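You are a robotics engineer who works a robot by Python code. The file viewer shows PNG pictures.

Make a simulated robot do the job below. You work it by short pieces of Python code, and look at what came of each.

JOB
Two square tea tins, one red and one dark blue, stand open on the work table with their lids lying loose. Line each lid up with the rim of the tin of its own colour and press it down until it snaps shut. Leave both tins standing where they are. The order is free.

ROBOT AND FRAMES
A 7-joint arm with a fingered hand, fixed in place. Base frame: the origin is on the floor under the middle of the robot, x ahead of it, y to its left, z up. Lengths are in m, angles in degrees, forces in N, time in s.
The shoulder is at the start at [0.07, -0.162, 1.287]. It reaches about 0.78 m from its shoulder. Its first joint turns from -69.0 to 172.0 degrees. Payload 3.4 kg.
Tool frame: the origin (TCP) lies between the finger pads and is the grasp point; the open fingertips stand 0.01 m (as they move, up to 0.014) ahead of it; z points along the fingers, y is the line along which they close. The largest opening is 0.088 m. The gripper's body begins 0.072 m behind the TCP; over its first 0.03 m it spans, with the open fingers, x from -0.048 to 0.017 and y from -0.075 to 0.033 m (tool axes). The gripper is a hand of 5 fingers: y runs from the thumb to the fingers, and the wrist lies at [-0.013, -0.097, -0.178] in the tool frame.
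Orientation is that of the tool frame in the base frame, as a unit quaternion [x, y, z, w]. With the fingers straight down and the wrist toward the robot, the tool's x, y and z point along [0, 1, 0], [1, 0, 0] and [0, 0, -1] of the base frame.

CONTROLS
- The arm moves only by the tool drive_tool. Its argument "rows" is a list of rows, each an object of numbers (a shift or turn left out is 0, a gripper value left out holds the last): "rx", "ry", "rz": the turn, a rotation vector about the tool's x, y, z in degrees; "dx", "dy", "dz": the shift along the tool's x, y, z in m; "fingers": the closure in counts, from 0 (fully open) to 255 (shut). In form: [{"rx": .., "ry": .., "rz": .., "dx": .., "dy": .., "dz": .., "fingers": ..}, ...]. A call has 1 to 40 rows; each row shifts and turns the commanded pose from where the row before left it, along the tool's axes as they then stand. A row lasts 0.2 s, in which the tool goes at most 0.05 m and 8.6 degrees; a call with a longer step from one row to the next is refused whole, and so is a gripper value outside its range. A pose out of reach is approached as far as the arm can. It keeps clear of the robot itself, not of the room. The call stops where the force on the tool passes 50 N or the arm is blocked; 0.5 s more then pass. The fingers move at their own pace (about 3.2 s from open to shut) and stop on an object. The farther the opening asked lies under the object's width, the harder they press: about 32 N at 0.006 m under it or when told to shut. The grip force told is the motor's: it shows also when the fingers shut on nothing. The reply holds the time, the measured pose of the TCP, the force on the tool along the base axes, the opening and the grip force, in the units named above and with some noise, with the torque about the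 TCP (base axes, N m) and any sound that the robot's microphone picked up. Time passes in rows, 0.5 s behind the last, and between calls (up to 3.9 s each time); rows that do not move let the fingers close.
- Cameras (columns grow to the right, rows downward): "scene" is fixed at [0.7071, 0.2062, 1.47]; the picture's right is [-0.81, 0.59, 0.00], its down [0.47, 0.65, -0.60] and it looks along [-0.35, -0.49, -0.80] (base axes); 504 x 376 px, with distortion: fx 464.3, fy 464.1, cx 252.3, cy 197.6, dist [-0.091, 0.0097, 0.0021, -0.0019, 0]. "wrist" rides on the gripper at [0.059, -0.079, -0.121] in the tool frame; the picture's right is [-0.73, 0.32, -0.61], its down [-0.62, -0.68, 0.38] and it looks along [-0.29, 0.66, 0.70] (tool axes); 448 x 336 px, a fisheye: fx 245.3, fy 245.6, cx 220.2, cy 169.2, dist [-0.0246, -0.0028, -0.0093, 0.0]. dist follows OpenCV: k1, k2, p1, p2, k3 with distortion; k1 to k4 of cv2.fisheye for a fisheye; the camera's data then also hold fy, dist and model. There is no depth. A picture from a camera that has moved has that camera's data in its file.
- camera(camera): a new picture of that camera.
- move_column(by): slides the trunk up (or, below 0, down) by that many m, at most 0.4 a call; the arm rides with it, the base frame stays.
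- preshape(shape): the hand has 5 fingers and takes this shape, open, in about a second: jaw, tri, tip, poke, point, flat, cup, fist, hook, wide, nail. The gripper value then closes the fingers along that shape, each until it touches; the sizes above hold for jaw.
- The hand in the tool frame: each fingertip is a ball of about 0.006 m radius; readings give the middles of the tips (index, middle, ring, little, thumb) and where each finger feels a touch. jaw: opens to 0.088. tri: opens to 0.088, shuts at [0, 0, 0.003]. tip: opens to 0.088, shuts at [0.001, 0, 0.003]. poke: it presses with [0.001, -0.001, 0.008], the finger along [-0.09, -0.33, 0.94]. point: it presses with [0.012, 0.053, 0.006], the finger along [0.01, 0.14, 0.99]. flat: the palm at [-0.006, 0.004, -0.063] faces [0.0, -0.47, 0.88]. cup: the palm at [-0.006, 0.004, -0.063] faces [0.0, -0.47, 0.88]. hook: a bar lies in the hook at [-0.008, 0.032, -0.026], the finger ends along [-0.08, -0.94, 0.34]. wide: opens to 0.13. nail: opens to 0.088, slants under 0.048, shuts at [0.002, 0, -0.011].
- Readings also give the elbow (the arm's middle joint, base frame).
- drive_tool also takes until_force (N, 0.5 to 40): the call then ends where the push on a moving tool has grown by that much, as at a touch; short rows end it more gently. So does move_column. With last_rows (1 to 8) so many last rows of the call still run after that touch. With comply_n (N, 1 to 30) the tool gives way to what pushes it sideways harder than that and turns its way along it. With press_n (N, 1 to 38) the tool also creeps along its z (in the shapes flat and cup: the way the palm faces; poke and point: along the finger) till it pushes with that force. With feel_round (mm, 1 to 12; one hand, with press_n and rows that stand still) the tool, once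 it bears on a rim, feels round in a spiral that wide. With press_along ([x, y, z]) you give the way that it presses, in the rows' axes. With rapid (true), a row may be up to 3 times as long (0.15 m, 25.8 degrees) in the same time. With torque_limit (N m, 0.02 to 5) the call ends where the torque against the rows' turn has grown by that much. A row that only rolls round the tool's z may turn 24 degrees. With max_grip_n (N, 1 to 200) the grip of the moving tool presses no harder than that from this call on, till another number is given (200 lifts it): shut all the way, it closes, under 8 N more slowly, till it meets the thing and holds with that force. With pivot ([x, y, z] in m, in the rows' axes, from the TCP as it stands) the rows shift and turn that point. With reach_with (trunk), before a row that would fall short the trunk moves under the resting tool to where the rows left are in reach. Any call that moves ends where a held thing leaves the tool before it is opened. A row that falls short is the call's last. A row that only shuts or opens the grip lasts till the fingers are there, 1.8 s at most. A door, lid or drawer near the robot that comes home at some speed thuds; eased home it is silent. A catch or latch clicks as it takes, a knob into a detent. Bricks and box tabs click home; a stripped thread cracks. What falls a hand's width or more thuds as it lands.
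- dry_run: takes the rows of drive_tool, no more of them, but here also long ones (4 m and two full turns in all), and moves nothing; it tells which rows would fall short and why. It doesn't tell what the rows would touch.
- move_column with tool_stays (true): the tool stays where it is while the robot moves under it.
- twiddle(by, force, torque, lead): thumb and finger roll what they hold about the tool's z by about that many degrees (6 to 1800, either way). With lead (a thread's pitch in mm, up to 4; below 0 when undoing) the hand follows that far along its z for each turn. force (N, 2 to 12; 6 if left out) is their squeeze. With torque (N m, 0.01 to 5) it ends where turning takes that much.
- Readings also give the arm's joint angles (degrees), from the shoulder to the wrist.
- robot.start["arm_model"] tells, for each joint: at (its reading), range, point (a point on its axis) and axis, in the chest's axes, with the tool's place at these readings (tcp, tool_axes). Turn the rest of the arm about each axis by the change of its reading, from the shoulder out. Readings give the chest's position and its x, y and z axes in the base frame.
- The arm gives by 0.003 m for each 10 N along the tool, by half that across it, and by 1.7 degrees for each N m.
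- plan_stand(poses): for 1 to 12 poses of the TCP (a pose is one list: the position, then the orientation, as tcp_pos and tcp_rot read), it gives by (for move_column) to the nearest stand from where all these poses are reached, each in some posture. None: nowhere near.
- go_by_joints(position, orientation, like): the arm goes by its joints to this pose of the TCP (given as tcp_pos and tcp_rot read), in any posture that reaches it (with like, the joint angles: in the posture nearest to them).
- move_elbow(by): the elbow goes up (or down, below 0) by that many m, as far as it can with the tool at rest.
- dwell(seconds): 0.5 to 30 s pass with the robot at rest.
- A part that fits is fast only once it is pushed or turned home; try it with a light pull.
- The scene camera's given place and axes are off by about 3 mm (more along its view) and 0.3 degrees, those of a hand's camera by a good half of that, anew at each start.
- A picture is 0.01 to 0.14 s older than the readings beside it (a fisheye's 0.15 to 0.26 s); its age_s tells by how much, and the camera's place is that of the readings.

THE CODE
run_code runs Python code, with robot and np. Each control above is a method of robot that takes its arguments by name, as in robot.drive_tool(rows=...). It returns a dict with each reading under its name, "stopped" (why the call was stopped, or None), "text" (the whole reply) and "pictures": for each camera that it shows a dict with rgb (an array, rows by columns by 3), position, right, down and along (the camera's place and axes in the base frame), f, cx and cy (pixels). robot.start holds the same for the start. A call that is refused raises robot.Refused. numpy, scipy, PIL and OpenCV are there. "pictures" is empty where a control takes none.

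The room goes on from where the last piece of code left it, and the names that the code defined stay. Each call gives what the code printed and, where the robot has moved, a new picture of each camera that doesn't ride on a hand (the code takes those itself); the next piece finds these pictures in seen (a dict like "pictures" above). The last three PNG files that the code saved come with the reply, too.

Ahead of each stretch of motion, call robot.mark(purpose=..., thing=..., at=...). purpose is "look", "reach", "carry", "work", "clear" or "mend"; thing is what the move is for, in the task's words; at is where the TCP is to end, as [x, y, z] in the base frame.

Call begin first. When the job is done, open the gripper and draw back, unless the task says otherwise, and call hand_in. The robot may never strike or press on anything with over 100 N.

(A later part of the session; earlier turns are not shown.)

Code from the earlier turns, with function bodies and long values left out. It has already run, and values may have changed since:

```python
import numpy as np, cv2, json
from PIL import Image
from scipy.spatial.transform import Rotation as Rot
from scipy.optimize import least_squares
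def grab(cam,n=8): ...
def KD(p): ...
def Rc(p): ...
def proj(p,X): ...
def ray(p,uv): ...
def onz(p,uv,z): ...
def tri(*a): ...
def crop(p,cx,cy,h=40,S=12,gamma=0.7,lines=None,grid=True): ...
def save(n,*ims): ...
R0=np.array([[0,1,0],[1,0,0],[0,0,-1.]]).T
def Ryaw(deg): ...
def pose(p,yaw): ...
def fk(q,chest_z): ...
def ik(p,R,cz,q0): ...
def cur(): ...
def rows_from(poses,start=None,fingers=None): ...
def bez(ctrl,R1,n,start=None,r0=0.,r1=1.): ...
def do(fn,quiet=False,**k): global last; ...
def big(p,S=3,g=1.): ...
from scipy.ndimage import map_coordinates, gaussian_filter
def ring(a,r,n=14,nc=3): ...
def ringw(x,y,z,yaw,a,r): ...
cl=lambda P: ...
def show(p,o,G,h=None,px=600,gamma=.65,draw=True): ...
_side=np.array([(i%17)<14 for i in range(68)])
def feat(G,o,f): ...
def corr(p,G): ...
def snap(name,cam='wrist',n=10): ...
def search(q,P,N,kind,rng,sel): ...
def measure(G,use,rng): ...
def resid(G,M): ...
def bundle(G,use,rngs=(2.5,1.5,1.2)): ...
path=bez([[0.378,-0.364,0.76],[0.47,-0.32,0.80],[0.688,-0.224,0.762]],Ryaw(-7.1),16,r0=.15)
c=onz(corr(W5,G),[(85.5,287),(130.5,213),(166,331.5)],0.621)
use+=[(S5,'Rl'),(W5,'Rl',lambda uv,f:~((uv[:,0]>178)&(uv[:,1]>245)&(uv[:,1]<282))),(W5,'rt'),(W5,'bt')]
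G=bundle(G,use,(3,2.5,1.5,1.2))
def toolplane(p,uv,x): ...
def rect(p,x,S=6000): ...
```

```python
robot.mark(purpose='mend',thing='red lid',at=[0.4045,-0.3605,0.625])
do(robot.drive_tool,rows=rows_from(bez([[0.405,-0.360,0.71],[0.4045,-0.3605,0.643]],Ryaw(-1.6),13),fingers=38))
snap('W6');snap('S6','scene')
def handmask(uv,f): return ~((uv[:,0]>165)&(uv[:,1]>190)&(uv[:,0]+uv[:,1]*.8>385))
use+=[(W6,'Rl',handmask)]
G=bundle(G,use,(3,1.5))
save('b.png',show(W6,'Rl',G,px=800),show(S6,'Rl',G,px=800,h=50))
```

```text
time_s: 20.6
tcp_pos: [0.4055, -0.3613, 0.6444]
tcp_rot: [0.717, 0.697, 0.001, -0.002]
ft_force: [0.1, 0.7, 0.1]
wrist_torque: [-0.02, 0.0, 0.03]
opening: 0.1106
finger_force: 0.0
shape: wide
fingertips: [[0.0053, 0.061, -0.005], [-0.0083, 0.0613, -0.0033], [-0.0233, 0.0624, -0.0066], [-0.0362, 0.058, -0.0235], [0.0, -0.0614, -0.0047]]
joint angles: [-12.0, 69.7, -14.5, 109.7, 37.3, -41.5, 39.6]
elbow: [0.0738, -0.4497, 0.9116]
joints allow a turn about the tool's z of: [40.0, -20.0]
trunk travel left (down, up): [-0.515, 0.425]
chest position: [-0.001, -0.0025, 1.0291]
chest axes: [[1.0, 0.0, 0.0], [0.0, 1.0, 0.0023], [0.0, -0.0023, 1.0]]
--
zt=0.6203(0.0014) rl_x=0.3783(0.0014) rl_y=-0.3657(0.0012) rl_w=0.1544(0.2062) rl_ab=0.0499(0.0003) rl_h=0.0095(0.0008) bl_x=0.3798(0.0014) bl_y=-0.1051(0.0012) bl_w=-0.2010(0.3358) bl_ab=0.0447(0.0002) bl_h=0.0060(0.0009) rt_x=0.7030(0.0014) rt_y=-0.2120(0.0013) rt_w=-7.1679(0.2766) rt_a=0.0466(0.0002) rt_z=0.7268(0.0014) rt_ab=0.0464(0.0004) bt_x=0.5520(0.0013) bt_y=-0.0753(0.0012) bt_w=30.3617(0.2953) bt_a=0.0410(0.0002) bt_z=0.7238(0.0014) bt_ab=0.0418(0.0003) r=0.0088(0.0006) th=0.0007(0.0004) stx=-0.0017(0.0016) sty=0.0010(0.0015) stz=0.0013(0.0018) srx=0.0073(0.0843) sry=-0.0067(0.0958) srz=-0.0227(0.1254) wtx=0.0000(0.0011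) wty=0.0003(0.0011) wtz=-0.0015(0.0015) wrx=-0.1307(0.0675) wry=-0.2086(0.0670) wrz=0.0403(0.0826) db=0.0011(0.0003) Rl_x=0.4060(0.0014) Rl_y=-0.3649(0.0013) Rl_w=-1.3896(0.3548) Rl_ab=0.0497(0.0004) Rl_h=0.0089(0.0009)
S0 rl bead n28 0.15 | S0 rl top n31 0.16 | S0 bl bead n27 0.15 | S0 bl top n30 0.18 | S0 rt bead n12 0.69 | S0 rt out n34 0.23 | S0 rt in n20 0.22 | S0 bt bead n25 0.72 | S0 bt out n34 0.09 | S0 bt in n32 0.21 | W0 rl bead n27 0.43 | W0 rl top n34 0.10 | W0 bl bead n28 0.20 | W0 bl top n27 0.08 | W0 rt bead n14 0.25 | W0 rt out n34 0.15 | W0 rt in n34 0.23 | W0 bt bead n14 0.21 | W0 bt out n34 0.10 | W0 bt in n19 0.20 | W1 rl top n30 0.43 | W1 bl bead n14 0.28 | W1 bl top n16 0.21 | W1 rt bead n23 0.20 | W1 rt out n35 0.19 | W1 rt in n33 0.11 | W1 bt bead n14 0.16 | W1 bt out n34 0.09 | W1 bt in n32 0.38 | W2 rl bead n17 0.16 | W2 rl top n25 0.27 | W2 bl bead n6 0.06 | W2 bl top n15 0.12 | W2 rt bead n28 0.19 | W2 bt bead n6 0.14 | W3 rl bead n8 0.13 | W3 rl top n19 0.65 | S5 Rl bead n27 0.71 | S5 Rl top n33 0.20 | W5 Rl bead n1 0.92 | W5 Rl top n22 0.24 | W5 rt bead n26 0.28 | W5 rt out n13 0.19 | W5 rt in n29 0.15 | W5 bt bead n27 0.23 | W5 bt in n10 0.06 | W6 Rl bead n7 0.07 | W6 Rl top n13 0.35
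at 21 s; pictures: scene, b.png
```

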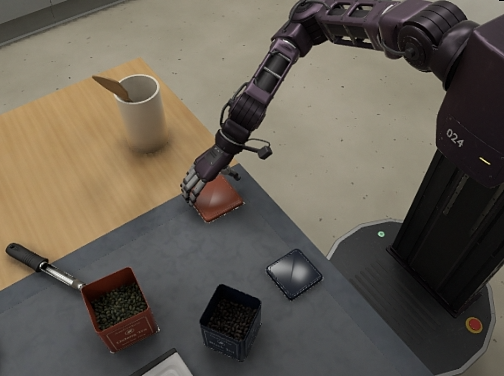

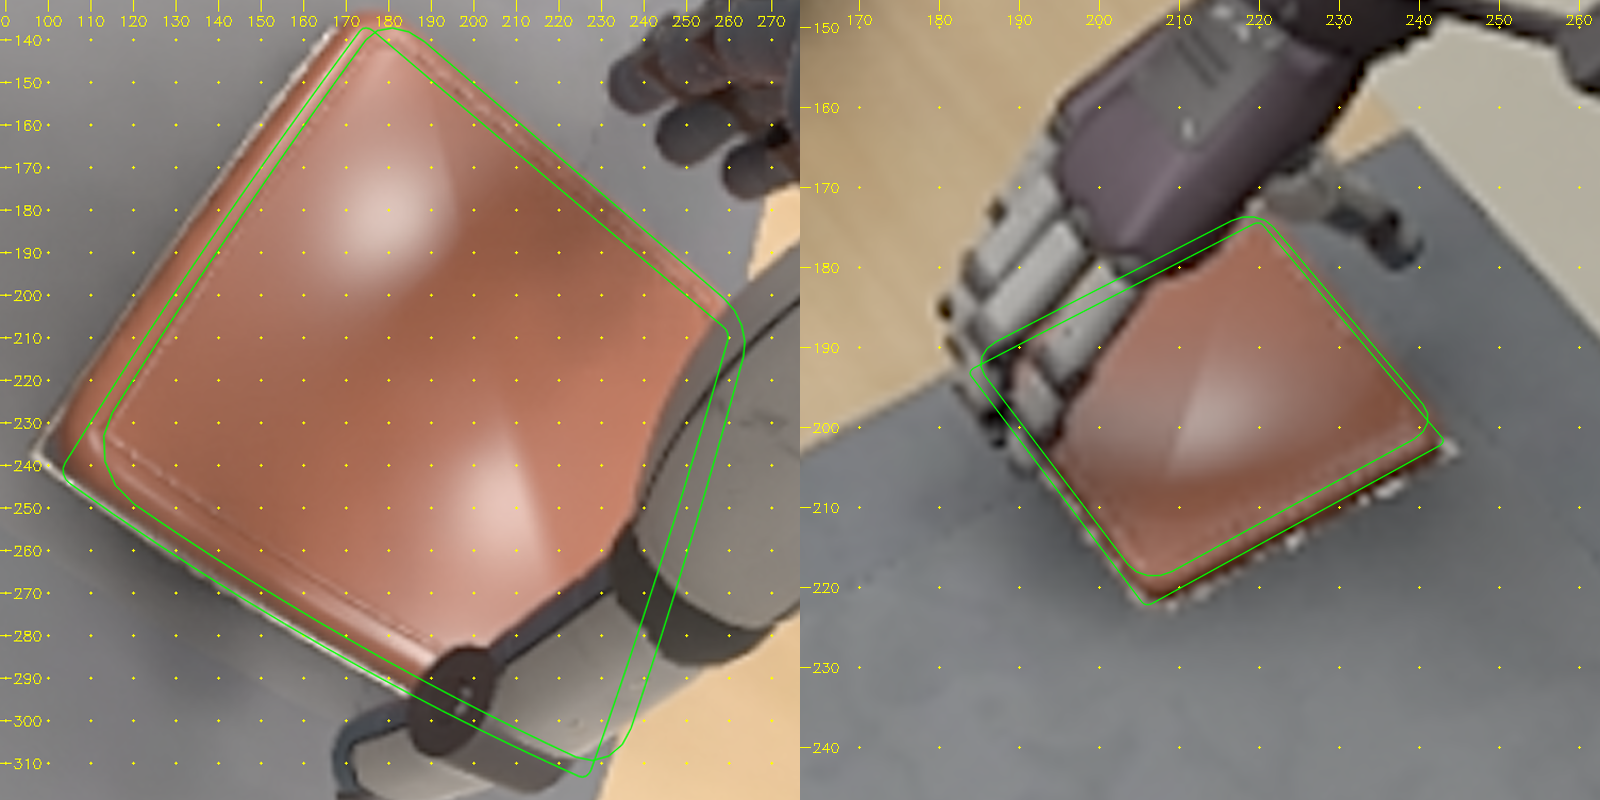

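```python
def measure(G,use,rng):
    M=[]
    for p,o,*ex in use:
        q=corr(p,G)
        for f in(('bead','top') if o[1]=='l' else('bead','out','in')):
            P,N=feat(G,o,f);v=q['position']-P;fa=(v*N).sum(1)/np.linalg.norm(v,axis=1)
            near=np.linalg.norm(v,axis=1).mean()<.3
            sel={'bead':(fa>(0.0 if near and o[1]=='l' else .08))&_side,'top':fa<-.2,'out':fa<-.05,'in':fa>.05}[f]
            if ex: sel=sel&ex[0](proj(q,P),f)
            r=search(q,P,N,'ridge' if f=='bead' else 'edge',rng,sel)
            if r: M.append((p,o,f,np.array([a[0] for a in r]),np.array([a[1] for a in r]),np.array([a[2] for a in r])))
    return M
G['Rl_y']=-.3595;G['Rl_x']=.4062;G['rl_y']=-.3645;G['rl_h']=G['Rl_h']=.011
G=bundle(G,use,(2.5,2,1.5))
save('b.png',show(W6,'Rl',G,px=600),show(S5,'Rl',G,px=600),show(W3,'rl',G,px=600))
```

```text
zt=0.6198(0.0014) rl_x=0.3787(0.0013) rl_y=-0.3661(0.0012) rl_w=0.1381(0.1628) rl_ab=0.0502(0.0003) rl_h=0.0087(0.0008) bl_x=0.3801(0.0014) bl_y=-0.1049(0.0012) bl_w=-0.1242(0.3329) bl_ab=0.0448(0.0002) bl_h=0.0058(0.0009) rt_x=0.7036(0.0014) rt_y=-0.2118(0.0012) rt_w=-7.1519(0.2776) rt_a=0.0467(0.0002) rt_z=0.7263(0.0014) rt_ab=0.0465(0.0004) bt_x=0.5524(0.0013) bt_y=-0.0750(0.0012) bt_w=30.3603(0.2943) bt_a=0.0411(0.0002) bt_z=0.7234(0.0014) bt_ab=0.0419(0.0003) r=0.0089(0.0006) th=0.0007(0.0004) stx=-0.0019(0.0016) sty=0.0009(0.0015) stz=0.0011(0.0018) srx=0.0495(0.0843) sry=-0.0049(0.0954) srz=0.0101(0.1246) wtx=-0.0001(0.0011) wty=0.0002(0.0011) wtz=-0.0014(0.0015) wrx=-0.1286(0.0638) wry=-0.2078(0.0648) wrz=0.0468(0.0790) db=0.0011(0.0003) Rl_x=0.4065(0.0013) Rl_y=-0.3610(0.0012) Rl_w=-1.5384(0.1959) Rl_ab=0.0499(0.0003) Rl_h=0.0091(0.0008)
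S0 rl bead n28 0.20 | S0 rl top n31 0.14 | S0 bl bead n27 0.12 | S0 bl top n30 0.13 | S0 rt bead n12 0.60 | S0 rt out n34 0.17 | S0 rt in n20 0.28 | S0 bt bead n25 0.71 | S0 bt out n34 0.09 | S0 bt in n32 0.20 | W0 rl bead n27 0.42 | W0 rl top n34 0.18 | W0 bl bead n28 0.21 | W0 bl top n27 0.09 | W0 rt bead n14 0.25 | W0 rt out n34 0.18 | W0 rt in n34 0.22 | W0 bt bead n14 0.21 | W0 bt out n34 0.11 | W0 bt in n19 0.20 | W1 rl top n26 0.17 | W1 bl bead n14 0.31 | W1 bl top n16 0.18 | W1 rt bead n23 0.21 | W1 rt out n35 0.19 | W1 rt in n33 0.10 | W1 bt bead n14 0.16 | W1 bt out n34 0.10 | W1 bt in n32 0.38 | W2 rl bead n23 0.18 | W2 rl top n24 0.16 | W2 bl bead n6 0.02 | W2 bl top n15 0.11 | W2 rt bead n28 0.18 | W2 bt bead n6 0.10 | W3 rl bead n22 0.10 | W3 rl top n18 1.01 | S5 Rl bead n28 0.15 | S5 Rl top n33 0.72 | W5 Rl bead n18 0.11 | W5 Rl top n22 0.36 | W5 rt bead n26 0.28 | W5 rt out n13 0.18 | W5 rt in n29 0.11 | W5 bt bead n27 0.28 | W5 bt in n10 0.13 | W6 Rl bead n21 0.10 | W6 Rl top n13 0.30
at 21 s; pictures: b.png
```

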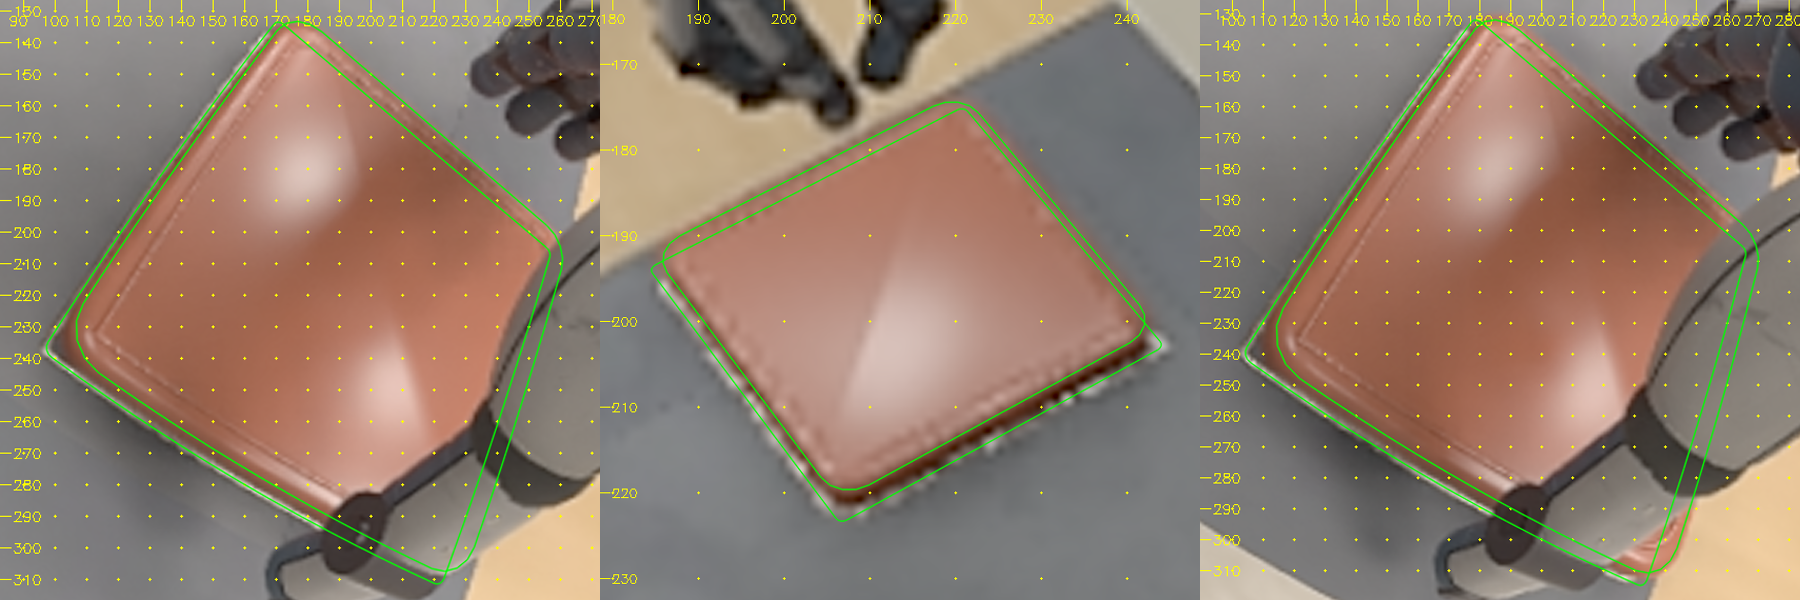

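```python
robot.mark(purpose='mend',thing='red lid',at=[0.4058,-0.3565,0.6245])
rows=rows_from(bez([[0.4058,-0.3565,0.636],[0.4058,-0.3565,0.6255]],Ryaw(-1.55),4))
do(robot.drive_tool,rows=rows+[dict(fingers=255),dict(),dict()],max_grip_n=7)
snap('W7',n=4)
save('b.png',show(W7,'Rl',G,px=800))
```

```text
time_s: 23.8
tcp_pos: [0.405, -0.3562, 0.6272]
tcp_rot: [0.716, 0.698, 0.0, 0.003]
ft_force: [0.1, -0.2, 5.0]
mean force: [0.41, -0.18, 4.57]
wrist_torque: [-0.01, -0.02, 0.02]
opening: 0.0972
finger_force: 7.3
shape: wide
fingertips: [[0.0044, 0.0538, -0.0011], [-0.0083, 0.0545, 0.001], [-0.0228, 0.0526, -0.0012], [-0.0364, 0.045, -0.0133], [0.0011, -0.0566, -0.0008]]
touch: [[0.0048, 0.0507, -0.0008], [-0.0077, 0.0537, 0.0052], [-0.0234, 0.0492, 0.0004], -, [0.0011, -0.0508, -0.0007]]
joint angles: [-10.1, 66.1, -16.5, 107.8, 34.6, -41.8, 38.4]
elbow: [0.0748, -0.4387, 0.895]
joints allow a turn about the tool's z of: [40.0, -20.0]
trunk travel left (down, up): [-0.515, 0.425]
chest position: [0.0007, -0.0014, 1.028]
chest axes: [[1.0, -0.0001, 0.0005], [0.0001, 1.0, 0.0019], [-0.0005, -0.0019, 1.0]]
--
at 24 s; pictures: scene, b.png
```

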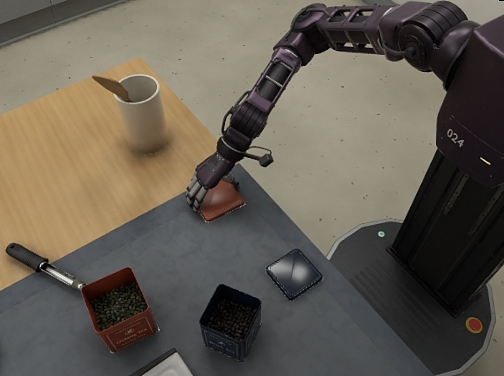

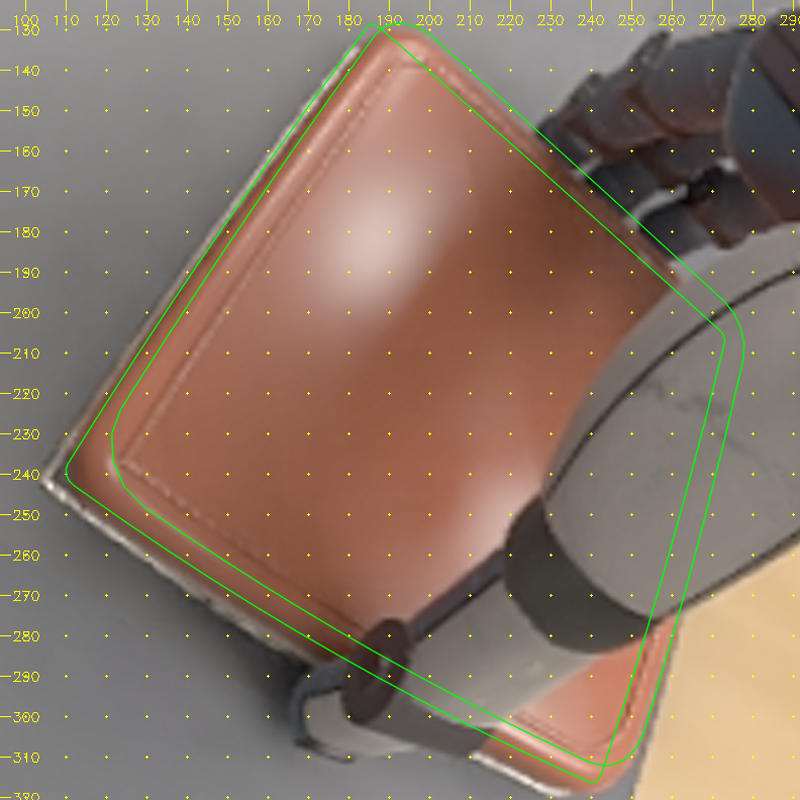

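```python
robot.mark(purpose='carry',thing='red lid',at=[0.703,-0.207,0.730])
do(robot.drive_tool,rows=[dict(dz=-.002),dict(dz=-.004),dict(dz=-.005)])
seq=[]
for i in range(12):
    r=robot.camera(camera='wrist');seq.append(r['pictures']['wrist'])
print([k for k in r.keys()])
def prof(im,a,b):
    t=np.linspace(0,1,200);pts=np.array(a)+t[:,None]*(np.array(b)-a);return np.stack([map_coordinates(im[...,c].astype(float),[pts[:,1],pts[:,0]],order=1) for c in range(3)],1)
ims=[W7['rgb']]+[q['rgb'] for q in seq]
out=[]
for a,b in(((160,145),(176,157)),((110,215),(126,227)),((140,272),(150,255)),((222,138),(208,153)),((262,182),(248,197)),((254,305),(235,299))):
    out.append(np.repeat(np.array([prof(im,a,b) for im in ims]),20,0))
Image.fromarray(np.clip(np.hstack(out),0,255).astype(np.uint8)).save('a.png')
save('b.png',crop(W7,190,225,100,4),crop(seq[-1],190,225,100,4))
```

```text
time_s: 24.9
tcp_pos: [0.4054, -0.3548, 0.6353]
tcp_rot: [0.716, 0.698, -0.002, 0.001]
ft_force: [-0.3, -1.0, -0.4]
wrist_torque: [0.01, -0.01, 0.02]
opening: 0.0981
finger_force: 6.9
shape: wide
fingertips: [[0.0047, 0.0535, -0.0002], [-0.0095, 0.0525, 0.0011], [-0.0236, 0.0519, -0.0009], [-0.0368, 0.0462, -0.0145], [0.0, -0.0555, -0.0023]]
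touch: [[0.0055, 0.0499, -0.0002], [-0.0081, 0.0498, 0.002], [-0.023, 0.0476, -0.0001], -, [0.0003, -0.0526, -0.0013]]
joint angles: [-10.7, 67.3, -15.7, 109.2, 35.3, -42.5, 39.2]
elbow: [0.0738, -0.4439, 0.8994]
joints allow a turn about the tool's z of: [40.0, -20.0]
trunk travel left (down, up): [-0.515, 0.425]
chest position: [0.0012, -0.0018, 1.0279]
chest axes: [[1.0, 0.0, 0.0], [0.0, 1.0, 0.0024], [0.0, -0.0024, 1.0]]
--
['stopped', 'text', 'taken', 'pictures']
at 25 s; pictures: scene, a.png, b.png
```

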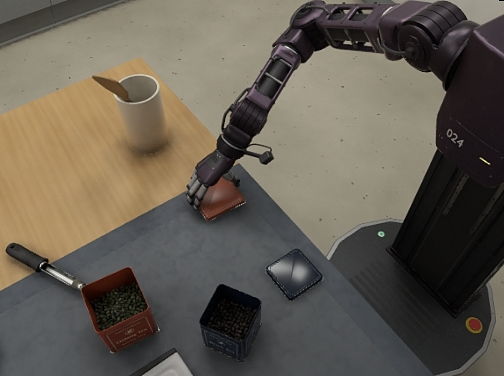

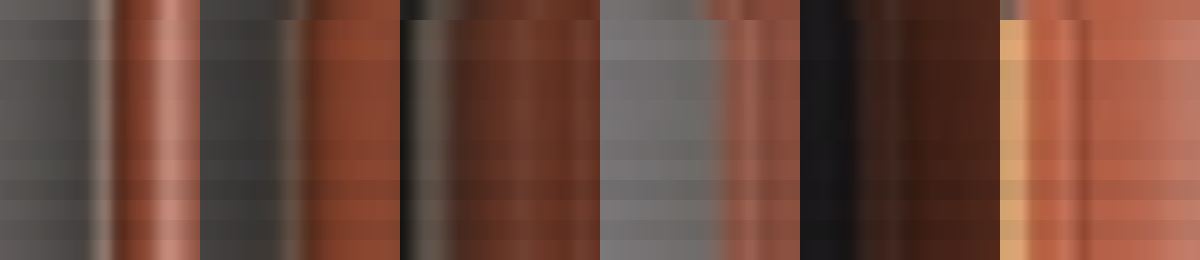

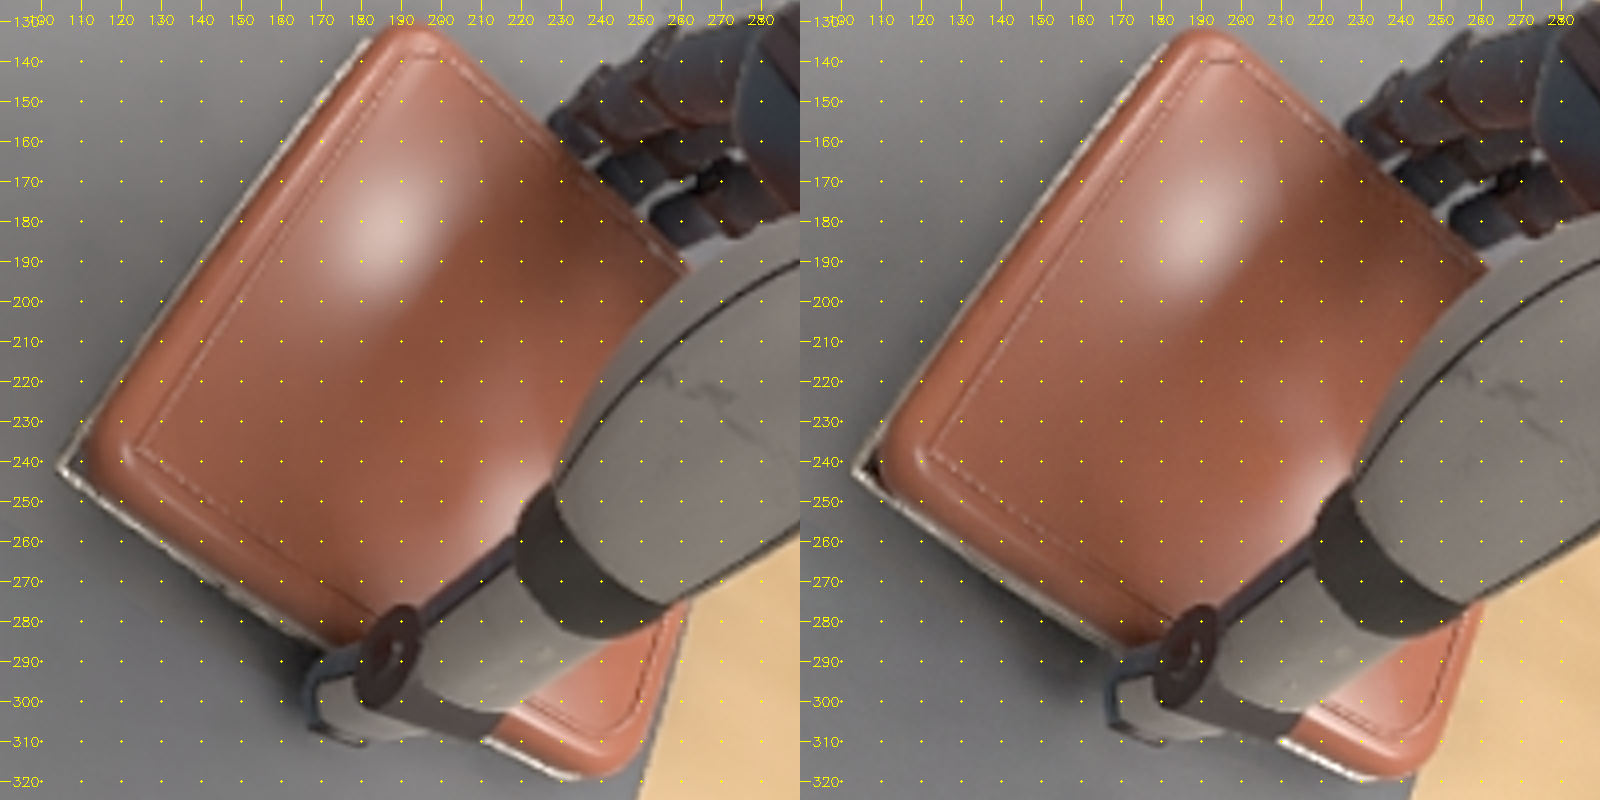

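```python
snap('W8',n=6)
do(robot.dwell,seconds=1.5)
snap('W9',n=6)
def flow(A,B):
    g=lambda p:np.clip(p['rgb'].mean(2)/p['rgb'][150:280,140:220].mean()*90,0,255).astype(np.uint8)
    pts=np.array([[193,135],[108,241],[122,238],[240,312]],np.float32)
    n,st,_=cv2.calcOpticalFlowPyrLK(g(A),g(B),pts,None,winSize=(17,17),maxLevel=1);return (n-pts).round(2).tolist()
print(flow(W7,W8),flow(W8,W9),sep='\n')
```

```text
time_s: 26.4
tcp_pos: [0.4054, -0.3549, 0.6353]
tcp_rot: [0.716, 0.698, -0.002, 0.001]
ft_force: [-0.3, 0.5, -0.3]
mean force: [0.08, -0.22, -0.14]
wrist_torque: [0.0, 0.04, 0.01]
opening: 0.0986
finger_force: 7.1
shape: wide
fingertips: [[0.0047, 0.0535, -0.0002], [-0.0095, 0.0525, 0.0011], [-0.0236, 0.0519, -0.0009], [-0.0368, 0.0462, -0.0145], [0.0, -0.0555, -0.0023]]
touch: [[0.0051, 0.0493, 0.0001], [-0.0087, 0.0481, 0.0018], [-0.0229, 0.0479, 0.0012], -, [-0.0001, -0.0522, -0.0009]]
joint angles: [-10.7, 67.3, -15.7, 109.2, 35.3, -42.5, 39.2]
elbow: [0.0738, -0.4439, 0.8994]
trunk travel left (down, up): [-0.515, 0.425]
chest position: [0.0012, -0.0018, 1.028]
chest axes: [[1.0, 0.0, 0.0], [0.0, 1.0, 0.0023], [0.0, -0.0023, 1.0]]
--
[[-1.100000023841858, 1.350000023841858], [-1.600000023841858, 0.7699999809265137], [-1.8300000429153442, 0.8100000023841858], [6.099999904632568, 6.099999904632568]]
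[[0.11999999731779099, 0.05000000074505806], [0.38999998569488525, 1.2400000095367432], [0.6899999976158142, 1.190000057220459], [-0.4699999988079071, 0.949999988079071]]
at 26 s; pictures: scene
```

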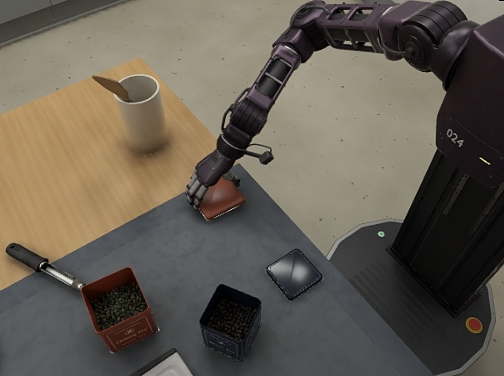

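```python
def toolcam(p):
    q=corr({**p,'name':''},G);t,R=p['tcp'];q=dict(q)
    q['position']=R.T@(q['position']-t)
    for k in('right','down','along'): q[k]=R.T@q[k]
    return q
TC=[toolcam(p) for p in(W3,W4,W5,W6,W7,W8,W9)];print(np.array([np.r_[q['position'],q['along'],q['right']] for q in TC]))
TCm=dict(TC[0])
for k in('position','right','down','along'): TCm[k]=np.mean([q[k] for q in TC],0)
FL=R0.T  # lid frame (z up) -> tool frame when aligned
def lidcam(p,x):
    Rl=Rot.from_rotvec(x[3:6],degrees=True).as_matrix()@FL;q=dict(TCm);q['rgb']=p['rgb']
    q['position']=Rl.T@(TCm['position']-np.array(x[:3])/1000)
    for k in('right','down','along'): q[k]=Rl.T@TCm[k]
    return q
thumbpoly=np.array([[160,285],[178,272],[212,250],[222,205],[255,175],[300,170],[300,285],[255,283],[222,302],[214,316],[160,320]],np.float32)
def vis(uv): return np.array([cv2.pointPolygonTest(thumbpoly,(float(u),float(v)),False)<0 for u,v in uv])
def lidfeat(d): return [('ridge',*ringw(0,0,.001,0,d['ab'],.002)),('edge',*ringw(0,0,d['h'],0,d['ab']-d['db'],d['r']))]
def fitlid(p,x0,d,free=range(6),rngs=(4,2.5,1.5),dk=(),pr=True):
    x=np.array(x0,float);free=list(free);d=dict(d)
    for rng in rngs:
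        q=lidcam(p,x);M=[]
        for kind,P,N in lidfeat(d):
            v=q['position']-P;fa=(v*N).sum(1)/np.linalg.norm(v,axis=1);uv=proj(q,P)
            sel=((fa>0)&_side if kind=='ridge' else (fa<-.3)&~((uv[:,0]>222)&(uv[:,1]<230)&(rng>2)))&vis(uv)
            r=search(q,P,N,kind,rng,sel);M.append([np.array([a[j] for a in r]) for j in range(3)])
        def f(z):
            y=x.copy();y[free]=z[:len(free)];q=lidcam(p,y);e=dict(d);e.update({k:v/1000 for k,v in zip(dk,z[len(free):])})
            return np.concatenate([((proj(q,P[i])-uv)*n).sum(1) for(_,P,N),(i,uv,n) in zip(lidfeat(e),M)])
        r=least_squares(f,np.r_[x[free],[d[k]*1000 for k in dk]],loss='soft_l1',f_scale=.2);x[free]=r.x[:len(free)];d.update({k:v/1000 for k,v in zip(dk,r.x[len(free):])})
    if pr: print(p.get('name'),x.round(2),'n',[len(m[0]) for m in M],'res',np.median(np.abs(r.fun)).round(2),'sd',(np.sqrt(np.diag(np.linalg.pinv(r.jac.T@r.jac)))*.25).round(2),{k:round(d[k],4) for k in dk})
    return (x,d) if dk else x
def showlid(p,x,d): return crop(lidcam(p,x),190,225,100,4,lines=[cl(P) for _,P,_ in lidfeat(d)])
dR=dict(ab=.050,db=.0012,h=.0095,r=.007)
t,R=W7['tcp'];up=R.T@[0,0,1.];print('up in tool',up)
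xs=[fitlid(p,[-3.5,-1,7.3,0,0,0],dR) for p in(W7,W8,W9)]
x4=fitlid(W4,[-1.5,1.5,6.3,0,0,0],dR)
save('b.png',showlid(W8,xs[1],dR),showlid(W9,xs[2],dR))
```

```text
[[ 0.0588 -0.0803 -0.1233 -0.2909  0.6606  0.6921 -0.7263  0.3185 -0.6092]
 [ 0.0577 -0.0801 -0.1213 -0.2917  0.6588  0.6935 -0.7267  0.3188 -0.6085]
 [ 0.0582 -0.0801 -0.1221 -0.2914  0.6624  0.6902 -0.7232  0.3196 -0.6122]
 [ 0.0591 -0.081  -0.1197 -0.2917  0.661   0.6914 -0.7237  0.3202 -0.6114]
 [ 0.0592 -0.0793 -0.1217 -0.2908  0.6592  0.6935 -0.7245  0.3218 -0.6096]
 [ 0.0583 -0.0801 -0.1206 -0.2897  0.6609  0.6923 -0.7253  0.3203 -0.6093]
 [ 0.0583 -0.08   -0.1206 -0.29    0.6611  0.692  -0.7253  0.3199 -0.6096]]
up in tool [-0.0042  0.0043 -1.    ]
W7 [-4.93 -3.45  6.9   3.94  0.27  1.69] n [21, 14] res 0.17 sd [0.09 0.19 0.25 0.24 0.39 0.1 ] {}
W8 [-5.98 -2.05  9.41 -2.03 -2.57  2.01] n [8, 13] res 0.13 sd [0.52 0.14 0.26 0.37 0.92 0.24] {}
W9 [-5.5  -2.44  9.23 -1.49 -2.3   1.39] n [23, 15] res 0.13 sd [0.07 0.14 0.2  0.28 0.45 0.1 ] {}
W4 [-1.03  1.17  6.67 -0.47 -1.17  1.04] n [21, 16] res 0.18 sd [0.07 0.22 0.23 0.33 0.49 0.1 ] {}
at 26 s; pictures: b.png
```

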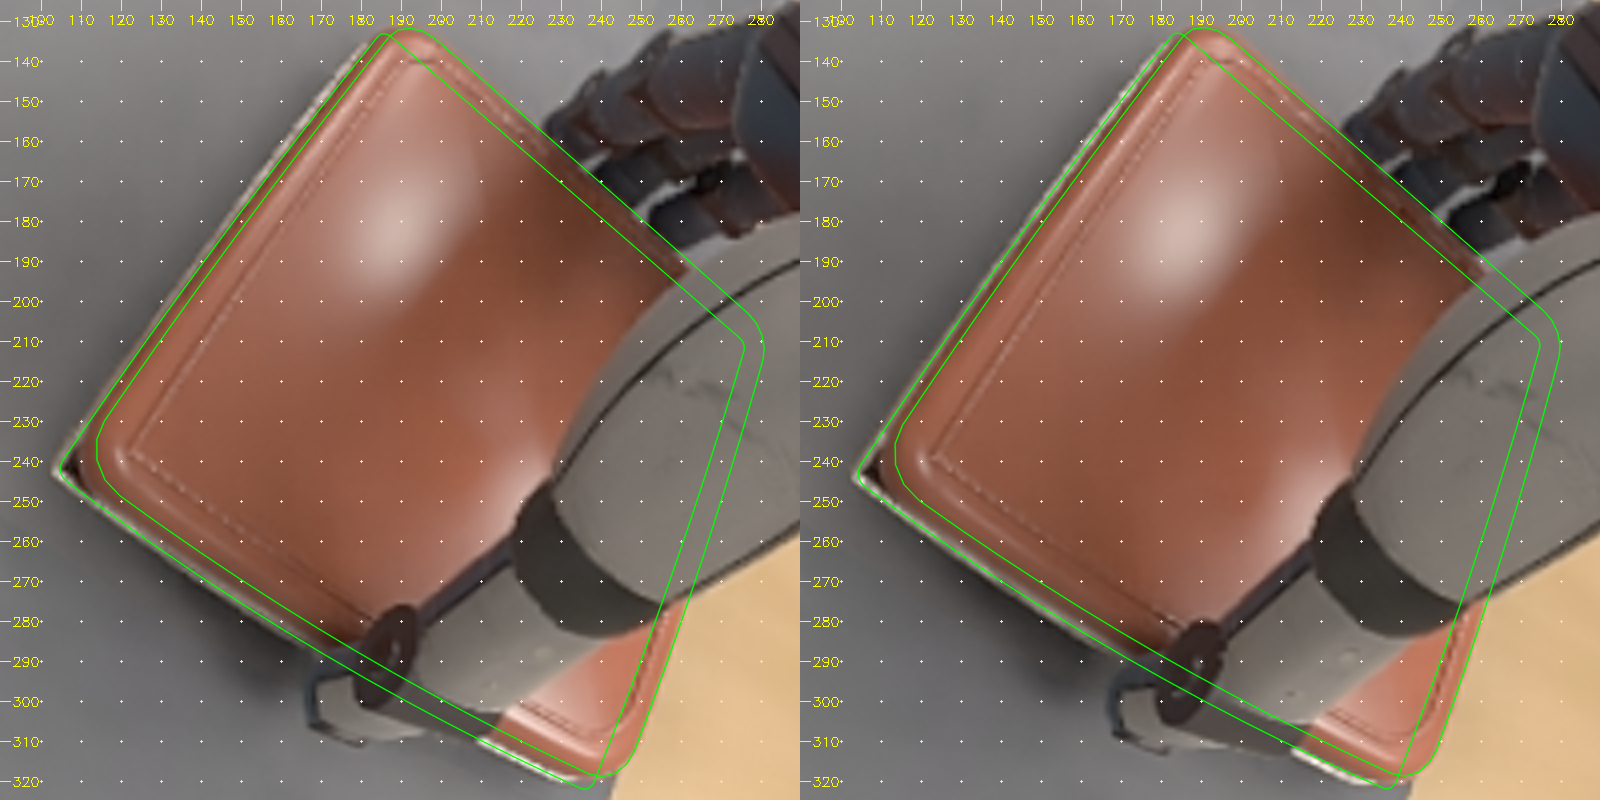

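```python
def level_rv(p):
    up=p['tcp'][1].T@[0,0,1.];return np.degrees(np.cross([0,0,-1.],up))
x7=np.r_[-4.5,-1,7.2,level_rv(W7)[:2],1.5]
x7=fitlid(W7,x7,dR,free=(0,1,5),rngs=(4,2.5))
x7,dR=fitlid(W7,x7,dR,free=(0,1,5),rngs=(1.9,1.5,1.2),dk=('ab','h','r'))
def samp(q,P,N,ss):
    uv=proj(q,P);T=np.cross([0,0,1.],N);t=proj(q,P+T*1e-4)-uv;t/=np.linalg.norm(t,axis=1)[:,None];n=np.c_[-t[:,1],t[:,0]]
    pts=uv[:,None,None]+ss[None,:,None,None]*n[:,None,None]+np.linspace(-3,3,9)[None,None,:,None]*t[:,None,None]
    pr=np.stack([map_coordinates(np.log(q['rgb'][...,c]+10.),[pts[...,1],pts[...,0]],order=1).mean(2) for c in range(3)],-1)
    return uv,n,pr
def track(ref,xr,p,d,x0=None,pr=True):
    x=np.array(xr if x0 is None else x0,float);qr=lidcam(ref,xr);F=lidfeat(d)+[('panel',*ringw(0,0,d['h']+.002,0,d['ab']-.0062,.002))]
    ss=np.arange(-8,8.01,.1);mid=80
    for rng in(35,15,10):
        q=lidcam(p,x);M=[]
        for kind,P,N in F:
            v=qr['position']-P;fa=(v*N).sum(1)/np.linalg.norm(v,axis=1)
            sel={'ridge':(fa>0)&_side,'edge':fa<-.3,'panel':_side}[kind]&vis(proj(qr,P))&vis(proj(q,P));P=P[sel];N=N[sel]
            _,_,a=samp(qr,P,N,ss);uv,n,b=samp(q,P,N,ss)
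            if kind=='edge': a=a[...,:1]-a[...,1:2];b=b[...,:1]-b[...,1:2]
            a=gaussian_filter(a,(0,4,0),order=(0,1,0));b=gaussian_filter(b,(0,4,0),order=(0,1,0));w=22
            for i in range(len(P)):
                A=a[i,mid-w:mid+w+1].ravel();c=[np.dot(A,B)/np.linalg.norm(A)/np.linalg.norm(B) for B in(b[i,mid-w+k:mid+w+1+k].ravel() for k in range(-rng,rng+1))];j=np.argmax(c)
                if c[j]>.8: M.append((P[i],uv[i]+n[i]*(j-rng)*.1,n[i]))
        P,uv,n=map(np.array,zip(*M))
        r=least_squares(lambda y:((proj(lidcam(p,y),P)-uv)*n).sum(1),x,loss='soft_l1',f_scale=.1);x=r.x
    if pr: print(p.get('name'),x.round(2),len(M),np.median(np.abs(r.fun)).round(2),(np.sqrt(np.diag(np.linalg.pinv(r.jac.T@r.jac)))*.12).round(2))
    return x
x8=track(W7,x7,W8,dR);x9=track(W7,x7,W9,dR)
snap('W10',n=6);x10=track(W7,x7,W10,dR)
for q in(seq[0],seq[-1]): track(W7,x7,q,dR)
save('b.png',showlid(W7,x7,dR),showlid(W9,x9,dR))
```

```text
W7 [-5.03 -2.3   7.2   0.25  0.24  1.41] n [22, 11] res 0.2 sd [0.05 0.08 0.08] {}
W7 [-10.94   3.44   7.2    0.25   0.24   1.34] n [19, 17] res 0.17 sd [0.95 0.97 0.12 0.94 1.84 1.22] {'ab': np.float64(0.0558), 'h': np.float64(-0.0008), 'r': np.float64(0.0161)}
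W8 [-11.05   3.37   9.03  -0.59  -1.11   1.55] 69 0.1 [0.04 0.06 0.11 0.11 0.14 0.04]
W9 [-11.13   2.43   8.13  -0.03   0.27   1.32] 68 0.09 [0.03 0.05 0.09 0.09 0.1  0.03]
W10 [-11.13   2.43   8.11  -0.04   0.27   1.33] 68 0.09 [0.03 0.05 0.08 0.08 0.1  0.03]
None [-11.04   3.38   9.04  -0.59  -1.08   1.55] 69 0.1 [0.03 0.07 0.12 0.11 0.14 0.03]
None [-11.05   3.37   9.03  -0.61  -1.13   1.56] 69 0.13 [0.04 0.07 0.12 0.12 0.15 0.04]
at 26 s; pictures: b.png
```

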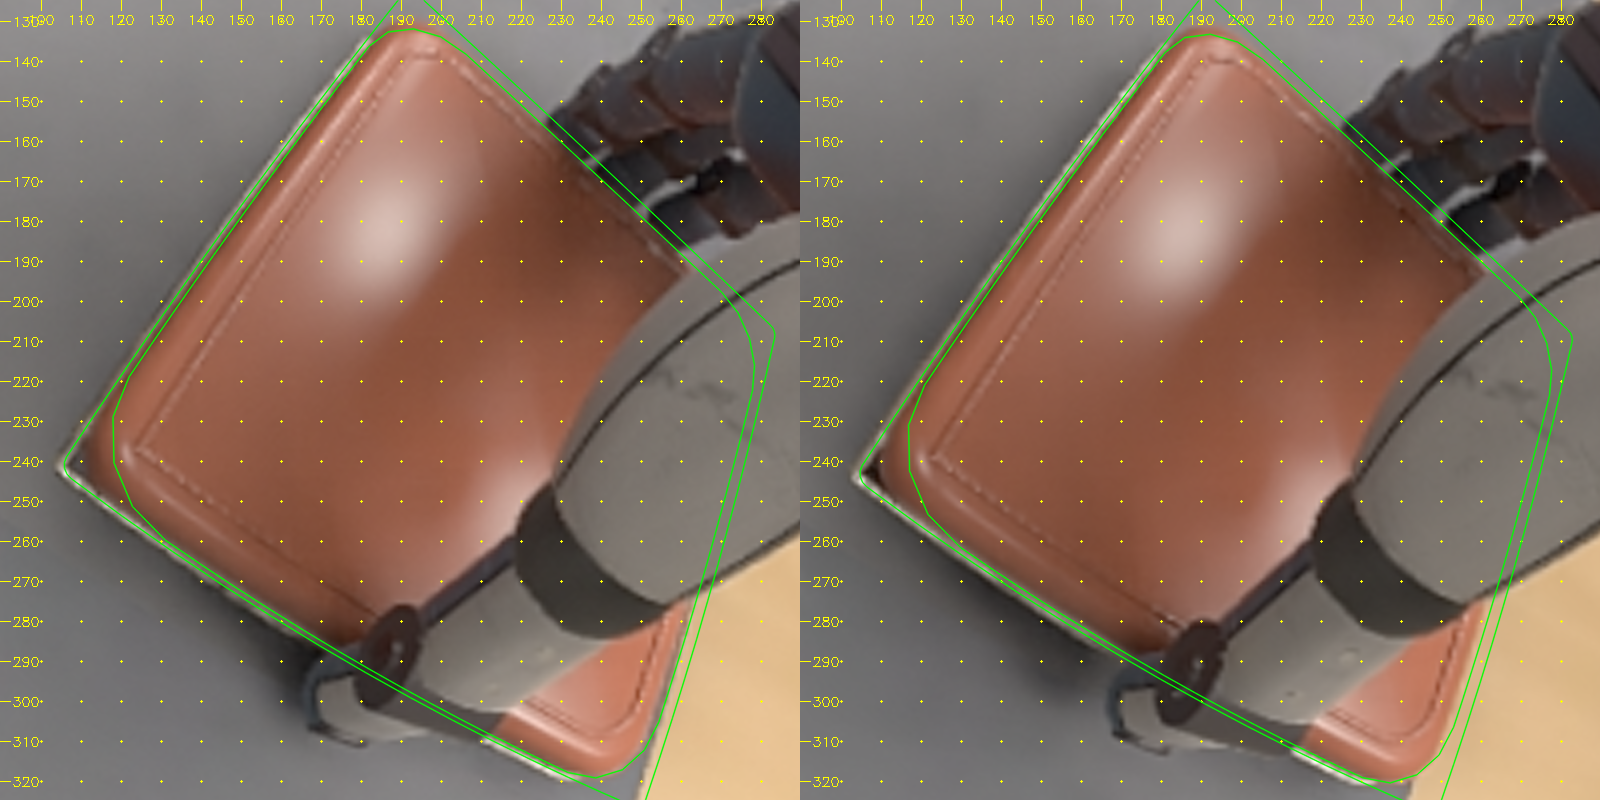

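```python
dR=dict(ab=.050,db=.0012,h=.0095,r=.007)
x7=fitlid(W7,np.r_[-5,-2.3,7.2,level_rv(W7)[:2],1.4],dR,free=(0,1,5),rngs=(1.9,1.5))
x9=track(W7,x7,W9,dR)
robot.mark(purpose='carry',thing='red lid',at=[0.707,-0.207,0.730])
path=bez([[0.408,-0.354,0.74],[0.49,-0.315,0.80],[0.694,-0.219,0.765]],Ryaw(-5.9),18,r0=.15)
do(robot.drive_tool,rows=rows_from(path))
snap('W11');snap('S11','scene')
x11=track(W7,x7,W11,dR,x9)
save('a.png',big(W11));save('b.png',show(W11,'rt',G,px=900),show(S11,'rt',G,px=900,h=60))
```

```text
W7 [-5.02 -2.25  7.2   0.25  0.24  1.44] n [22, 16] res 0.17 sd [0.05 0.08 0.09] {}
W9 [-5.16 -3.31  7.75  0.13  0.27  1.42] 70 0.09 [0.03 0.04 0.06 0.07 0.08 0.03]
time_s: 31.2
tcp_pos: [0.6935, -0.2198, 0.7676]
tcp_rot: [0.744, 0.668, 0.001, 0.003]
ft_force: [-0.2, -0.7, 0.7]
wrist_torque: [-0.01, 0.02, 0.01]
opening: 0.1
finger_force: 6.8
shape: wide
fingertips: [[0.0049, 0.0531, -0.0009], [-0.0095, 0.0525, 0.0011], [-0.0236, 0.0519, -0.0009], [-0.0368, 0.0462, -0.0145], [0.0, -0.0555, -0.0023]]
touch: [[0.0048, 0.0489, -0.0017], [-0.009, 0.0486, 0.002], [-0.0234, 0.0481, 0.0016], -, [-0.0001, -0.0524, -0.0013]]
joint angles: [65.7, 26.4, -51.3, 54.3, 40.1, -63.6, 27.0]
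elbow: [0.3399, -0.2773, 0.9262]
joints allow a turn about the tool's z of: [50.0, -40.0]
trunk travel left (down, up): [-0.515, 0.425]
chest position: [0.0009, -0.0021, 1.0294]
chest axes: [[1.0, 0.0, -0.0012], [0.0, 1.0, 0.0017], [0.0012, -0.0017, 1.0]]
--
W11 [-5.12 -3.26  7.8   0.08  0.57  1.46] 60 0.09 [0.04 0.05 0.06 0.08 0.09 0.03]
at 31 s; pictures: scene, a.png, b.png
```

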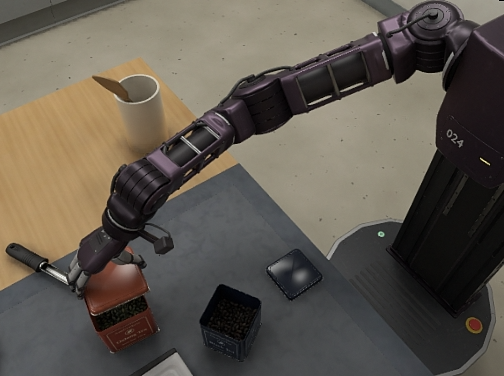

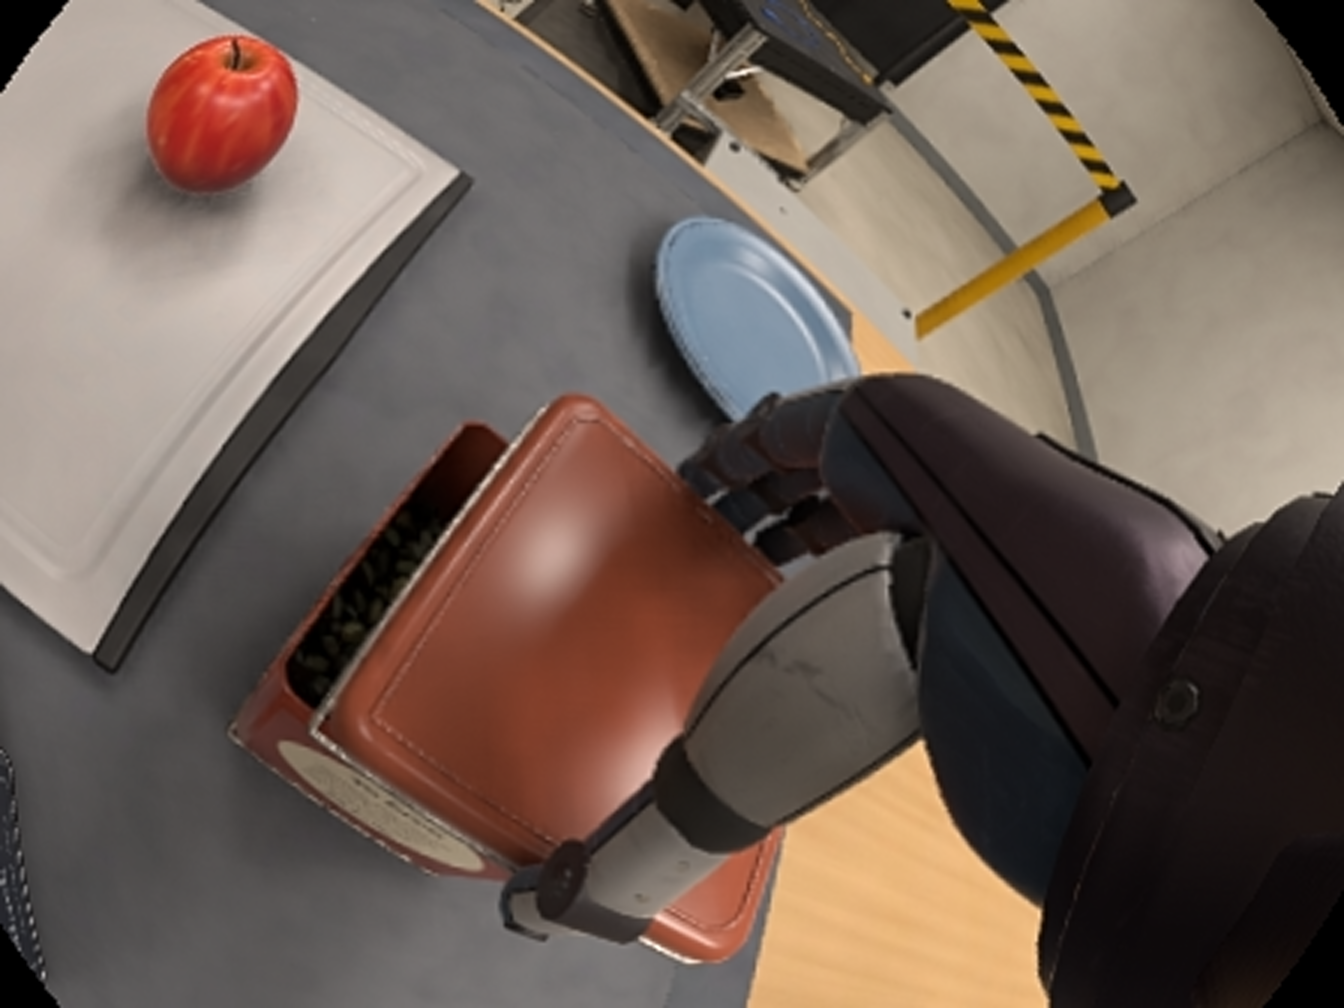

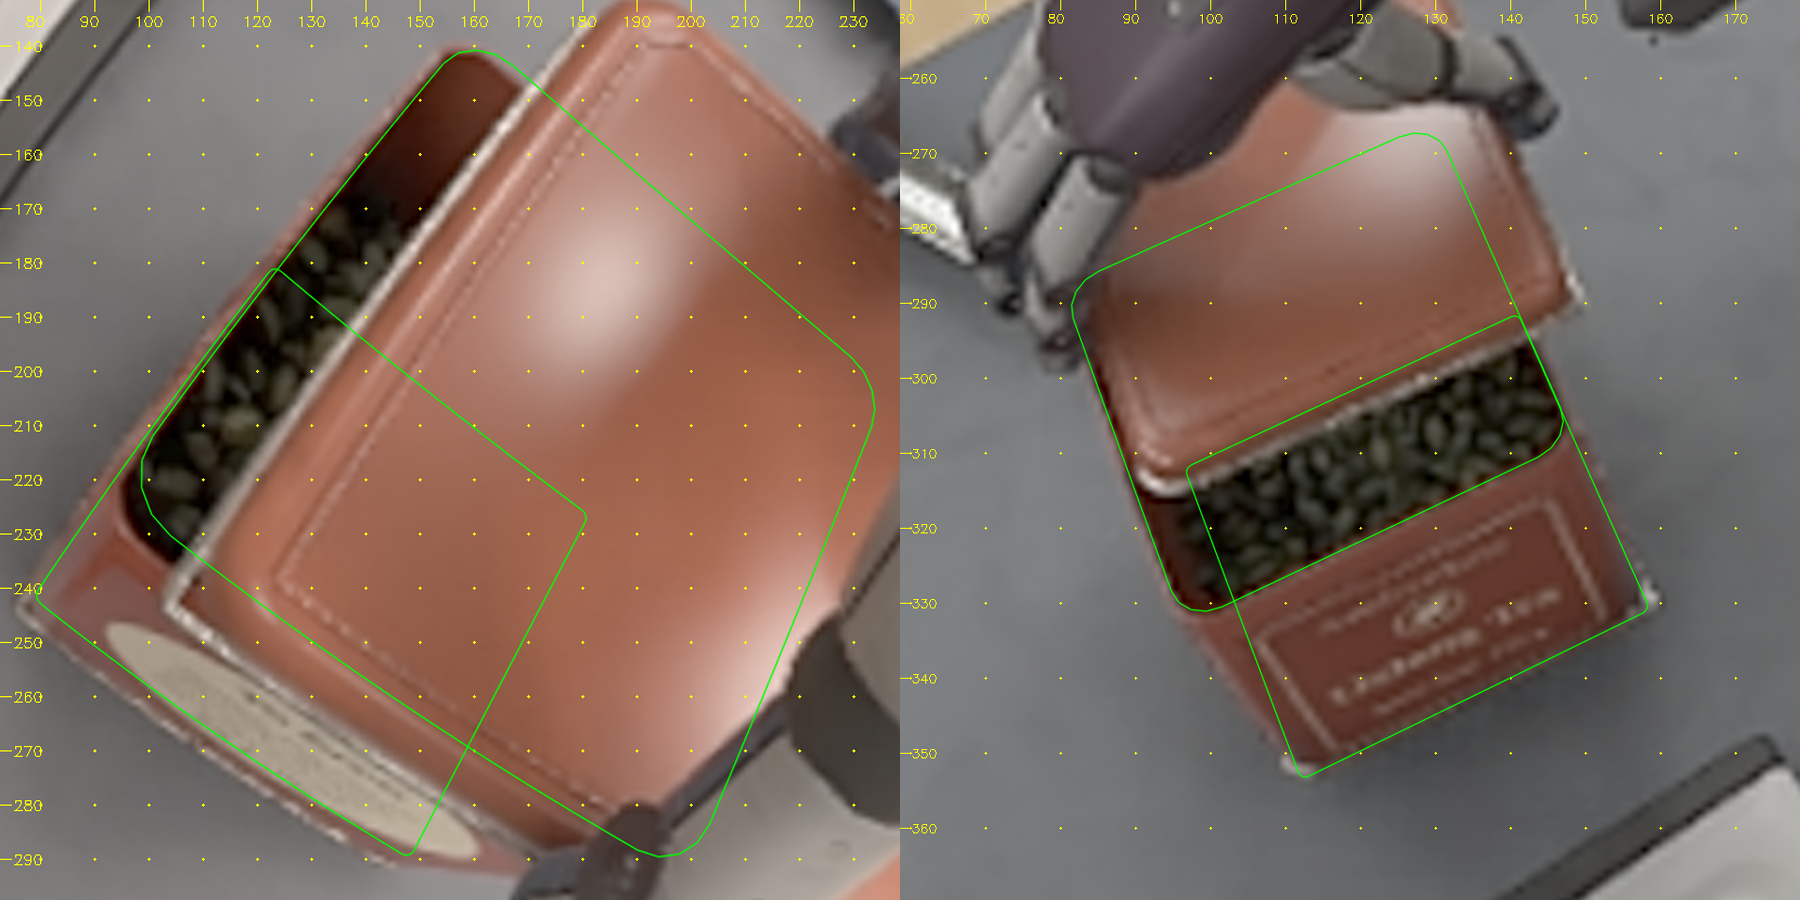

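```python
print(toolcam(W11)['position'])
save('a.png',crop(W11,98,228,28,16,.55),crop(W11,158,155,28,16,.55))
save('b.png',crop(W11,145,275,28,16,.55),crop(W11,120,185,28,16,.55))
save('c.png',crop(S11,100,325,32,14,.6),crop(S11,140,305,32,14,.6))
```

```text
[ 0.059  -0.0803 -0.1214]
at 31 s; pictures: a.png, b.png, c.png
```

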